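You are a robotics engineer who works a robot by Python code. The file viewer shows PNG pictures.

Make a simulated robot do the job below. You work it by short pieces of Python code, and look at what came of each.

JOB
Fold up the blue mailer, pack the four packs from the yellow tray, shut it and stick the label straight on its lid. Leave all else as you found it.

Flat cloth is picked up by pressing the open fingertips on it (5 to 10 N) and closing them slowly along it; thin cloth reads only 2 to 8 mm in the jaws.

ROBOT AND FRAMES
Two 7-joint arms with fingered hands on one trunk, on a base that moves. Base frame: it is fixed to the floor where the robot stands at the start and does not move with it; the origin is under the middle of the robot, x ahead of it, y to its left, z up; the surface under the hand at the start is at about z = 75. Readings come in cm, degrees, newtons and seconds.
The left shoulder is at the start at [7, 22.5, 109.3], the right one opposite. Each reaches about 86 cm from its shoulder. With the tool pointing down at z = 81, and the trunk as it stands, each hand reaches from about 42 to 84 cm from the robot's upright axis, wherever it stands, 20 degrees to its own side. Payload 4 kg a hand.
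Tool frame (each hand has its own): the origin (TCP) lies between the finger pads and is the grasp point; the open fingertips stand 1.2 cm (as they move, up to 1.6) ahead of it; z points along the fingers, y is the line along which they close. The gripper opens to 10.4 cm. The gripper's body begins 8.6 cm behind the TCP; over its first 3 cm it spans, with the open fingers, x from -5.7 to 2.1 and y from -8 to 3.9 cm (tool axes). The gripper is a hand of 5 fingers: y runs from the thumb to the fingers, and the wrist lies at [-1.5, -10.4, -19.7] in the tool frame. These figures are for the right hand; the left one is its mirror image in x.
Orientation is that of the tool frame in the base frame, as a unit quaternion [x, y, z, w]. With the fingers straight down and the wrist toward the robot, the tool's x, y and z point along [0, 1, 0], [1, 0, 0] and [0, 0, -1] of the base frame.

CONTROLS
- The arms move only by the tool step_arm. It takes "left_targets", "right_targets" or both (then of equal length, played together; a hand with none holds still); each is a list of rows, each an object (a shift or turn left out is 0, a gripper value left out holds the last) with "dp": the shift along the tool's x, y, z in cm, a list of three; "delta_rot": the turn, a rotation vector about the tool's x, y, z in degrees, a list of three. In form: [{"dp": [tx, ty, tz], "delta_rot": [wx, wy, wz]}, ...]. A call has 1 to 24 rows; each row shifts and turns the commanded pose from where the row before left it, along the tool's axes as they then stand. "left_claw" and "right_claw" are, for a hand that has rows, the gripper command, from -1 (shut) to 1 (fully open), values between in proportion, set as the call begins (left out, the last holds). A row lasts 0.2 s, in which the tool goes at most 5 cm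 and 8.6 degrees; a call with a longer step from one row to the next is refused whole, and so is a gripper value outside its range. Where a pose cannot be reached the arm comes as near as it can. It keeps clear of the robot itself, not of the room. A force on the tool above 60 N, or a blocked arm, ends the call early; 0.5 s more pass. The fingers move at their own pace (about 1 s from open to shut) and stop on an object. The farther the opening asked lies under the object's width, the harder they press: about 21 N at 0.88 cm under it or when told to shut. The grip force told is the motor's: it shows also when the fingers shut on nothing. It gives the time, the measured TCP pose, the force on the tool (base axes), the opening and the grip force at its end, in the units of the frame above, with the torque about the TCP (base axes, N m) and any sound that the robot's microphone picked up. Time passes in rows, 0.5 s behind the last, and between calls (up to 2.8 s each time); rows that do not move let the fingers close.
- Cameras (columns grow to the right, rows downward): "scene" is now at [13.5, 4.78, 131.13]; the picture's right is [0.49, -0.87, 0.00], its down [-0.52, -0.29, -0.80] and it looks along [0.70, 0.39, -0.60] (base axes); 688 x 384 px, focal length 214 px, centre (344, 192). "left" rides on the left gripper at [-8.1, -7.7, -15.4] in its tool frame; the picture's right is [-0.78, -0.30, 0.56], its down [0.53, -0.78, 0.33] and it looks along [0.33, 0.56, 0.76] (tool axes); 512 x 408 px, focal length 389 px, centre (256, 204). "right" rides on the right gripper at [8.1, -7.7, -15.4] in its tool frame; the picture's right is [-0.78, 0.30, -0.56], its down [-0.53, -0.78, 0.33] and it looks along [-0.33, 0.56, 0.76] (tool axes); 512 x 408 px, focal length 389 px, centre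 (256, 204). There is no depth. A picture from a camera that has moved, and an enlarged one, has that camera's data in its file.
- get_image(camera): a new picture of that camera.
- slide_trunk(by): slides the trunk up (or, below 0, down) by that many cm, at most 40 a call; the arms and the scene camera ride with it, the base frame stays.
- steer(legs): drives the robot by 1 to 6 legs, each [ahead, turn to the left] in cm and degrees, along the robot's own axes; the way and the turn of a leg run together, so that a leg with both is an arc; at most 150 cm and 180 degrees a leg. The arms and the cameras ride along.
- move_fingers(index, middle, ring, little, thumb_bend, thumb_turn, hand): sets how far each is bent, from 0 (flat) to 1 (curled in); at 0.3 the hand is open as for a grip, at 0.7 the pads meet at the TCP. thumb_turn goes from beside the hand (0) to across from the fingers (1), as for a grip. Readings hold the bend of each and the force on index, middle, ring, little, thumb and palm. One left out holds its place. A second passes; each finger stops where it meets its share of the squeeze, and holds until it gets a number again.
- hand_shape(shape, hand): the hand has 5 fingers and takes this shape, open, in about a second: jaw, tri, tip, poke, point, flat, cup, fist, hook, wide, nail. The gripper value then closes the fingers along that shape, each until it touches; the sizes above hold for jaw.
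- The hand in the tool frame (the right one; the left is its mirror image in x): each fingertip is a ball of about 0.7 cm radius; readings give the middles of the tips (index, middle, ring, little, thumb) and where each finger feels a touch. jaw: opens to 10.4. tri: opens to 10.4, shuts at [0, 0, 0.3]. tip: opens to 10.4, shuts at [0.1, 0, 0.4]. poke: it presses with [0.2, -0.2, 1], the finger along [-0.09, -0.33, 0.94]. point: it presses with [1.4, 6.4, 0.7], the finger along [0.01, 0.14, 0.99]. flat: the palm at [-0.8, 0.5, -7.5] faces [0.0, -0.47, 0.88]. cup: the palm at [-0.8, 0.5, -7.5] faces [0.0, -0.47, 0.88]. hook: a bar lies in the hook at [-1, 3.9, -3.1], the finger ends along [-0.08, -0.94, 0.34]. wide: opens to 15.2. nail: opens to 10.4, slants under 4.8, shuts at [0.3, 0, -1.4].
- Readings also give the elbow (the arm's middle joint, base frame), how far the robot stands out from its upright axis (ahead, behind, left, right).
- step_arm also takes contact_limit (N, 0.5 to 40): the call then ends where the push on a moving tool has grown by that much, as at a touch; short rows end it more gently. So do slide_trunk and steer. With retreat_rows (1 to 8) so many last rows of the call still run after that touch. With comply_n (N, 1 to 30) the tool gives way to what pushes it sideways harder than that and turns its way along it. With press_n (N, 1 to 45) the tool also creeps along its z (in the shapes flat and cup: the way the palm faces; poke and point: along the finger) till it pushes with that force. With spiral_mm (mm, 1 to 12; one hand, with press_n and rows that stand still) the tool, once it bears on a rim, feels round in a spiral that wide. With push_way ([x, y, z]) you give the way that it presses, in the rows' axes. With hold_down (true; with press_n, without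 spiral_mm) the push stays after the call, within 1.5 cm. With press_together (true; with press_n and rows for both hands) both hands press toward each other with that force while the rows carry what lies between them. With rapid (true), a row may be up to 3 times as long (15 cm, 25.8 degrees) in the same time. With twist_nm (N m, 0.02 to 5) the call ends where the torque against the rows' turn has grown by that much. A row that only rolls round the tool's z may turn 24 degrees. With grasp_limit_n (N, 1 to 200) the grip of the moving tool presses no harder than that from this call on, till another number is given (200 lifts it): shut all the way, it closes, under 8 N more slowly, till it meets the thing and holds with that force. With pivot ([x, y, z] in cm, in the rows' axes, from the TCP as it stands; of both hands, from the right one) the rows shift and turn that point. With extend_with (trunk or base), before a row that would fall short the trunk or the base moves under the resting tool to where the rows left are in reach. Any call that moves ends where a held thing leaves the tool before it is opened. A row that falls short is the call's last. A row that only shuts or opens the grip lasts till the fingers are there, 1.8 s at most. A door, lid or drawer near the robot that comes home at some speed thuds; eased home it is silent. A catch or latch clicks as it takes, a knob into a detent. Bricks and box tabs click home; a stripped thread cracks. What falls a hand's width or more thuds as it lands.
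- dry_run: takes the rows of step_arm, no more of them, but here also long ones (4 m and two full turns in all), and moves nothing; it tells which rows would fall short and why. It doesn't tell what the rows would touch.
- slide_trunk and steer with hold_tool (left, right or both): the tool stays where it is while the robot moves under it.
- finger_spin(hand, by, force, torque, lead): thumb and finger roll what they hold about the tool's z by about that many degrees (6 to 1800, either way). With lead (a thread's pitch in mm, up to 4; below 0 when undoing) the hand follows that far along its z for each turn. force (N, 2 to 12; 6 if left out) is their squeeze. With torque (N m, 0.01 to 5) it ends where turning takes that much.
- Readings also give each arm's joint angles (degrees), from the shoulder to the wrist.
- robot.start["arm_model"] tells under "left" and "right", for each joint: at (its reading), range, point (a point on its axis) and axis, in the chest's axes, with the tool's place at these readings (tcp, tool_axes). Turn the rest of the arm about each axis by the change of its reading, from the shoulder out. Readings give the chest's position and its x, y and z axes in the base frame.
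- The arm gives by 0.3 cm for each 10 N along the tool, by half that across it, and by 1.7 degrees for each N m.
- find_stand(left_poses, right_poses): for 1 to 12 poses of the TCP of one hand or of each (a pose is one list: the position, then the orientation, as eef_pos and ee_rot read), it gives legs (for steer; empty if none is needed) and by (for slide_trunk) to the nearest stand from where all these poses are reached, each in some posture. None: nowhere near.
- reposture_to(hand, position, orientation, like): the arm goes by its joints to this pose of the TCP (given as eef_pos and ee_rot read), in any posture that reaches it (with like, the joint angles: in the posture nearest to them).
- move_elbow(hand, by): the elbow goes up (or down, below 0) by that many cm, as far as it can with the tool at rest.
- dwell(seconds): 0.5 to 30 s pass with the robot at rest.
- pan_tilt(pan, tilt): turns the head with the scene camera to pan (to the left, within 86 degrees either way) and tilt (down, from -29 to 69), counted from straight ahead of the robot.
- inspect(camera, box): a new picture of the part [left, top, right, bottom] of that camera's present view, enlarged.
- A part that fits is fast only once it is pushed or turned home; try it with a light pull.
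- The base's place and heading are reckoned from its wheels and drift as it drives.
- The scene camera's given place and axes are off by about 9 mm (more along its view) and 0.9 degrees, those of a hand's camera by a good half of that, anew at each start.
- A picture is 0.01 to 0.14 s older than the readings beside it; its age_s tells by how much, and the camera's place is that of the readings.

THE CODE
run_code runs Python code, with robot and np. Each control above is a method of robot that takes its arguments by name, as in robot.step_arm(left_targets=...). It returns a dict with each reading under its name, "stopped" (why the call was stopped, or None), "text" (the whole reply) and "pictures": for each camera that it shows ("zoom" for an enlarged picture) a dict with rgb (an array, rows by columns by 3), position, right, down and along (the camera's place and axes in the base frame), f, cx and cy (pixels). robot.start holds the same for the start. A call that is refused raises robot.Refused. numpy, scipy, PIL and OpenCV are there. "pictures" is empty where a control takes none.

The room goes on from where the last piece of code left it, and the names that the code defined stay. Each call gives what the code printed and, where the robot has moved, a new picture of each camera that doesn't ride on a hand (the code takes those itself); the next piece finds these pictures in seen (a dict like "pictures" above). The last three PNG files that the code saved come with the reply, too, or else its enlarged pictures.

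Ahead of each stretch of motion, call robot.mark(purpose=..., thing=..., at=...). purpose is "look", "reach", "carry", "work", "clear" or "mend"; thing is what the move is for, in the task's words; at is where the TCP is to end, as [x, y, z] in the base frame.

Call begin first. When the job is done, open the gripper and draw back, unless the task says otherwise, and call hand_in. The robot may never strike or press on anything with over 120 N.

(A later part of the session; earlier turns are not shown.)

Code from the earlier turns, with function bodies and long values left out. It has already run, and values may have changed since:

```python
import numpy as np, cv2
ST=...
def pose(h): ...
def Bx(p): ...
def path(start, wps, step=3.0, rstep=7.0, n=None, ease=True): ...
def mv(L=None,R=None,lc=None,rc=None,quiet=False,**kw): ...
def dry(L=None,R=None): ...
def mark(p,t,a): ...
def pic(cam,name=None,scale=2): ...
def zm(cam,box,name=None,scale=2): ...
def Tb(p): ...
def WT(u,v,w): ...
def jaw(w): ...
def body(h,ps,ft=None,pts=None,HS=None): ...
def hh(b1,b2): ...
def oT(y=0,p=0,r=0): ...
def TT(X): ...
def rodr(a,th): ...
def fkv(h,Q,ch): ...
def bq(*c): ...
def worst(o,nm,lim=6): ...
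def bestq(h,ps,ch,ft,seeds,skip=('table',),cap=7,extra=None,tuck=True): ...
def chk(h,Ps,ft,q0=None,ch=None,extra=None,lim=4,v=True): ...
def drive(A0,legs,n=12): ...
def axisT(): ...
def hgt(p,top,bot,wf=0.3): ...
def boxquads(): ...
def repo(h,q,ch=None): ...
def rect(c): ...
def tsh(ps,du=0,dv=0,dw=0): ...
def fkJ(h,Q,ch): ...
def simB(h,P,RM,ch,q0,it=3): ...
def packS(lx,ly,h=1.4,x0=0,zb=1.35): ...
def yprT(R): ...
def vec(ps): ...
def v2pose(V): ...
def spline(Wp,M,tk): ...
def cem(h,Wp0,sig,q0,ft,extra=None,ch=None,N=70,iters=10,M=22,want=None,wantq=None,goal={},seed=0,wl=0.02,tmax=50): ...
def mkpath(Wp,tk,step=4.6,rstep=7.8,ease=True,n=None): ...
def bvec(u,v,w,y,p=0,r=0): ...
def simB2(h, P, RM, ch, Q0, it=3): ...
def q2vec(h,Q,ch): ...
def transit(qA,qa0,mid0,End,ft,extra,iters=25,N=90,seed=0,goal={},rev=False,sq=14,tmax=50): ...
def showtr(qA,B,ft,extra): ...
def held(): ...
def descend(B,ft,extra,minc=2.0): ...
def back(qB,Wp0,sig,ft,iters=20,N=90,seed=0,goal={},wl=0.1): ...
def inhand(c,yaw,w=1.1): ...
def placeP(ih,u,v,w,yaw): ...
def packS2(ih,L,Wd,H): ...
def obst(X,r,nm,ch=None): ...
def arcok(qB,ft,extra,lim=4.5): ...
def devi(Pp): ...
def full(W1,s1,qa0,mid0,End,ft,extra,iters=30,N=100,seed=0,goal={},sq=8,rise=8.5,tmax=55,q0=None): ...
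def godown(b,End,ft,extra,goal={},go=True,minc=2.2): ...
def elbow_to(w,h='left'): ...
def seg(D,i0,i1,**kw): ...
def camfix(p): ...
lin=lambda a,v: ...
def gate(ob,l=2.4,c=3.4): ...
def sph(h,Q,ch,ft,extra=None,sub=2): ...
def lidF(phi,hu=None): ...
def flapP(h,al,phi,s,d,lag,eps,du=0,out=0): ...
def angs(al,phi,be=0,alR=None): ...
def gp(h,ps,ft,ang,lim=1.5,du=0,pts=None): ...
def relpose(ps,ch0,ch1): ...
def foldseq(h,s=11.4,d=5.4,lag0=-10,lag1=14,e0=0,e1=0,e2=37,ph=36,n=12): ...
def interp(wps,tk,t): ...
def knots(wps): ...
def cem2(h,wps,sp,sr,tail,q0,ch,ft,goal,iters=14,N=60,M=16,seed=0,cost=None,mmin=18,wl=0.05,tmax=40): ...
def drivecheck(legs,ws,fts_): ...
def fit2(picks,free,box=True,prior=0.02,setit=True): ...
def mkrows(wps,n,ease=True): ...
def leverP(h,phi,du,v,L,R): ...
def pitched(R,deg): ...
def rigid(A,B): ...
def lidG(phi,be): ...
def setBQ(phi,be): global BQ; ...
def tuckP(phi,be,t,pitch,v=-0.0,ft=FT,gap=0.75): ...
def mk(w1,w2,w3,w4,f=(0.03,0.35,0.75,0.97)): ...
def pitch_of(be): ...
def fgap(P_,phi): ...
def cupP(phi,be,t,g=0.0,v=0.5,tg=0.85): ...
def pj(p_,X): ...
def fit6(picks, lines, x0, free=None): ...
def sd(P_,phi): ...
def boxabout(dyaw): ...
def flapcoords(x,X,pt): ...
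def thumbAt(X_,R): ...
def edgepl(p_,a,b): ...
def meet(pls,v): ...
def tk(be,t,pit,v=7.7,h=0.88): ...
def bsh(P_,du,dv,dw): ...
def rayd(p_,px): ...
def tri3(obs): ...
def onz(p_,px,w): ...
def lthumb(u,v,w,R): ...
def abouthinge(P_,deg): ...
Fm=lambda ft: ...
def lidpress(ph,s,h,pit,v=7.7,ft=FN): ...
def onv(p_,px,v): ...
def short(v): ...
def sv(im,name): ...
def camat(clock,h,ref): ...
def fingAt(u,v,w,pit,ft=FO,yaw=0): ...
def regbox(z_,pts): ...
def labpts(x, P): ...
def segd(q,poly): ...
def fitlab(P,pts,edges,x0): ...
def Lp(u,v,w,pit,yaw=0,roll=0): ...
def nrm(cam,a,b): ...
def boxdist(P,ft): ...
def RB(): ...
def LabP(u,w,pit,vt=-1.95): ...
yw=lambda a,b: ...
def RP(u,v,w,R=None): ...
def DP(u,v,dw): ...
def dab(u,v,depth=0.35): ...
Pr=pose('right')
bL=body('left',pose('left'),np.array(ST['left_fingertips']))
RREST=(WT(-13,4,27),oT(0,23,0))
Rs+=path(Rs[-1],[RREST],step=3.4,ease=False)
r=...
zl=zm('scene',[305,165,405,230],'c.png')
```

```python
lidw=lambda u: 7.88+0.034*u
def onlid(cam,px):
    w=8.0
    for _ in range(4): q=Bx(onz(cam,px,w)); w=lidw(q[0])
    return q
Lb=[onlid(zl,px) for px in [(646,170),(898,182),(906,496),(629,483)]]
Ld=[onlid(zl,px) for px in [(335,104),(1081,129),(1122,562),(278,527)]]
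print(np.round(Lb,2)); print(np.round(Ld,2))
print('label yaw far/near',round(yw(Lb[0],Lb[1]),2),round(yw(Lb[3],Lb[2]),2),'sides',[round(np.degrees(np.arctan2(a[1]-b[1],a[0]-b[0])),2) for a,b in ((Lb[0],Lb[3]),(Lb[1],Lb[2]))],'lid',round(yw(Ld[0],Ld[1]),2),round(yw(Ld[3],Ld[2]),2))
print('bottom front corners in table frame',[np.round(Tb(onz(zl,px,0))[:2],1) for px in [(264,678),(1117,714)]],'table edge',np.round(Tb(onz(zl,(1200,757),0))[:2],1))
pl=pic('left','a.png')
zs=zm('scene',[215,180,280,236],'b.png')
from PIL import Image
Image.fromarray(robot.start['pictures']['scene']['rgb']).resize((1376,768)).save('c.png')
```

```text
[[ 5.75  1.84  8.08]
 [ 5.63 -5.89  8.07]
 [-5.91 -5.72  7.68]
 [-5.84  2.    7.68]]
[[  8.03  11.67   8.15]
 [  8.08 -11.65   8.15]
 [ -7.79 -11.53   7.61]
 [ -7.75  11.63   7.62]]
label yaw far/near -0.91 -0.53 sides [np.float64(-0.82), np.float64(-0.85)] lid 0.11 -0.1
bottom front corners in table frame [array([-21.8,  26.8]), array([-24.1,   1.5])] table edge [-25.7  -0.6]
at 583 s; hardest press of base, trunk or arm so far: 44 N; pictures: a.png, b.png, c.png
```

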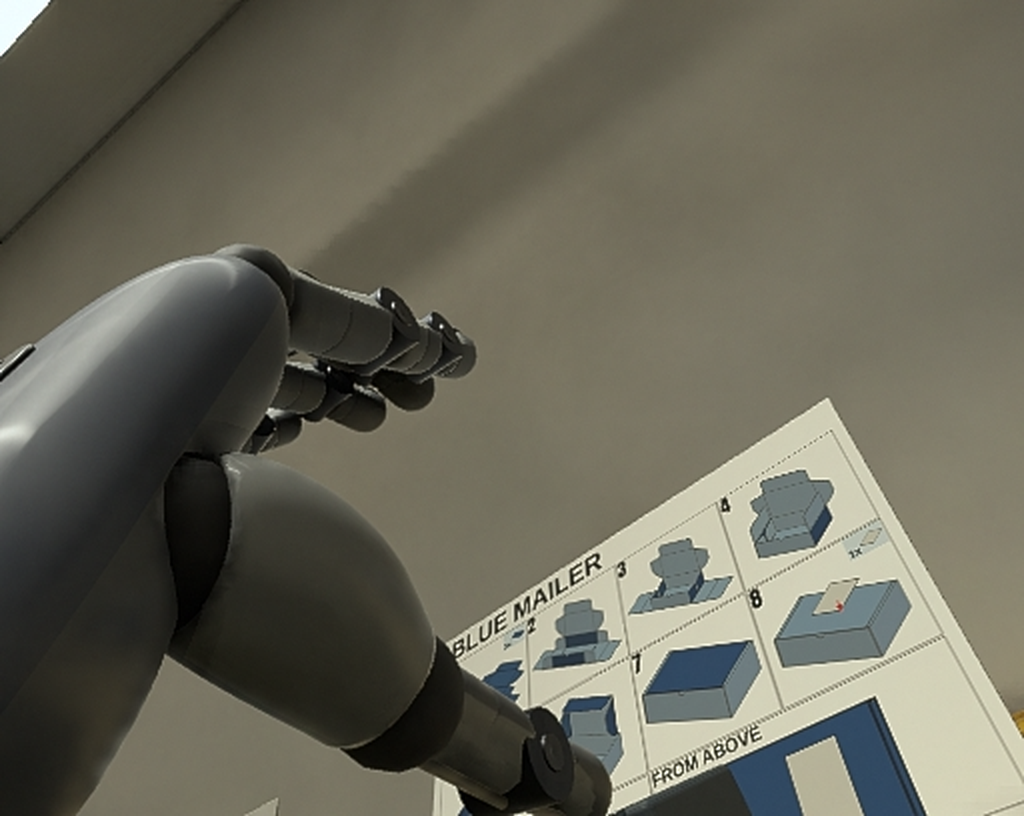

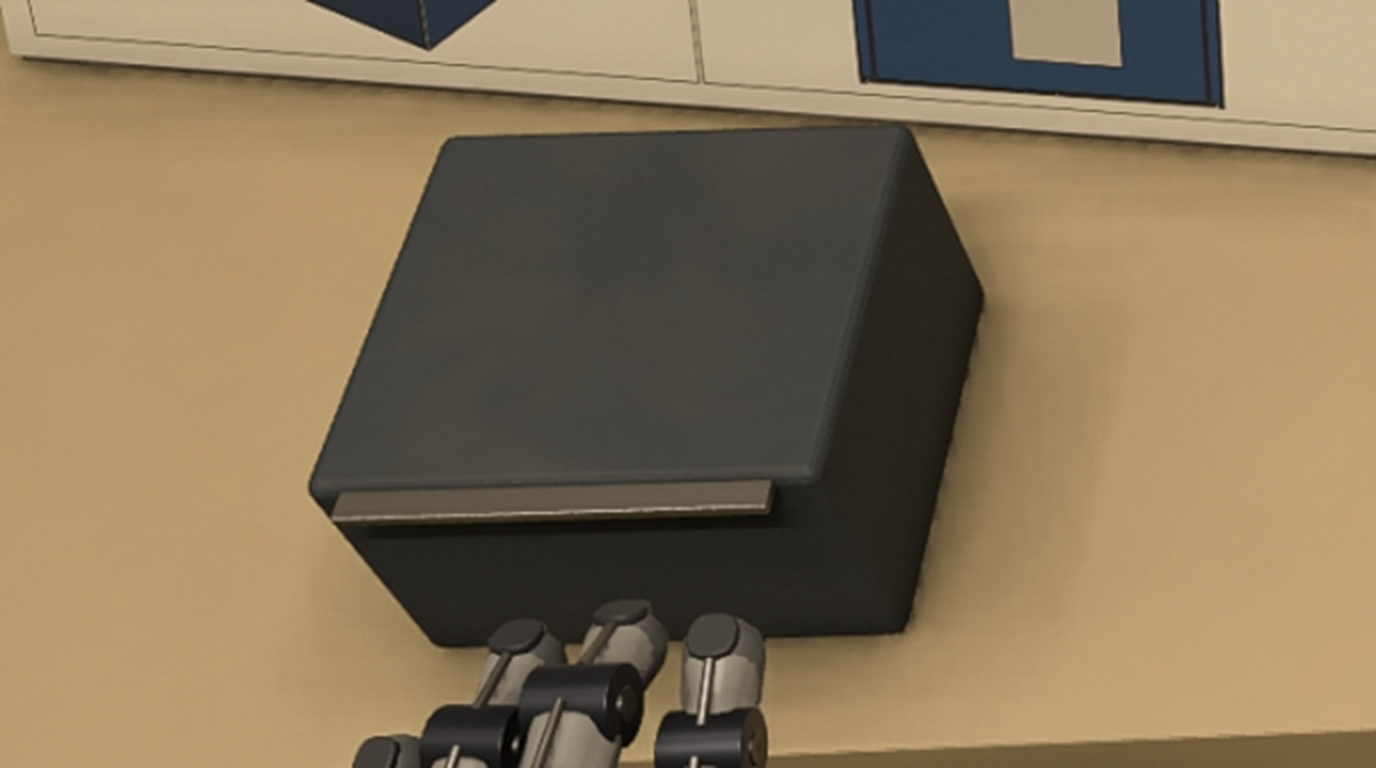

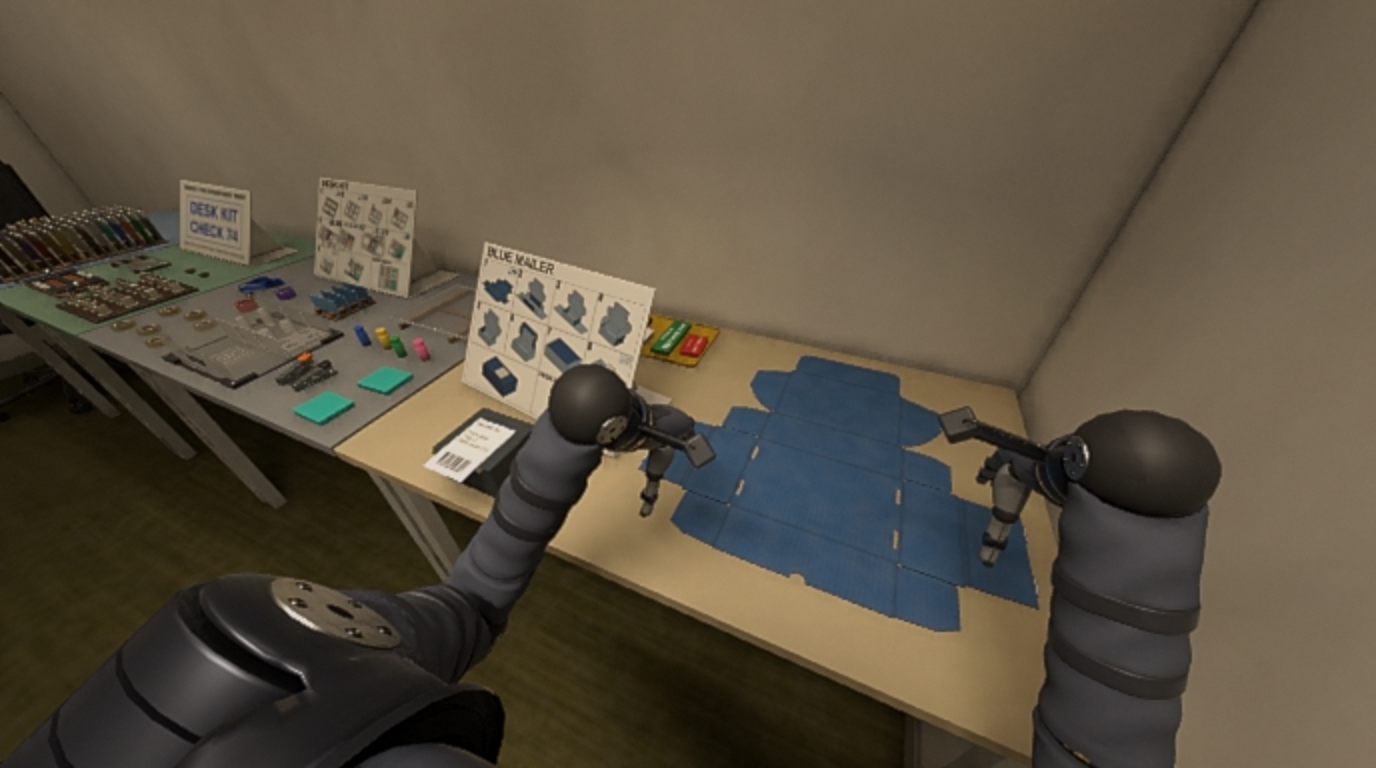

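Request:
hand_in()

```text
Handed in.
```

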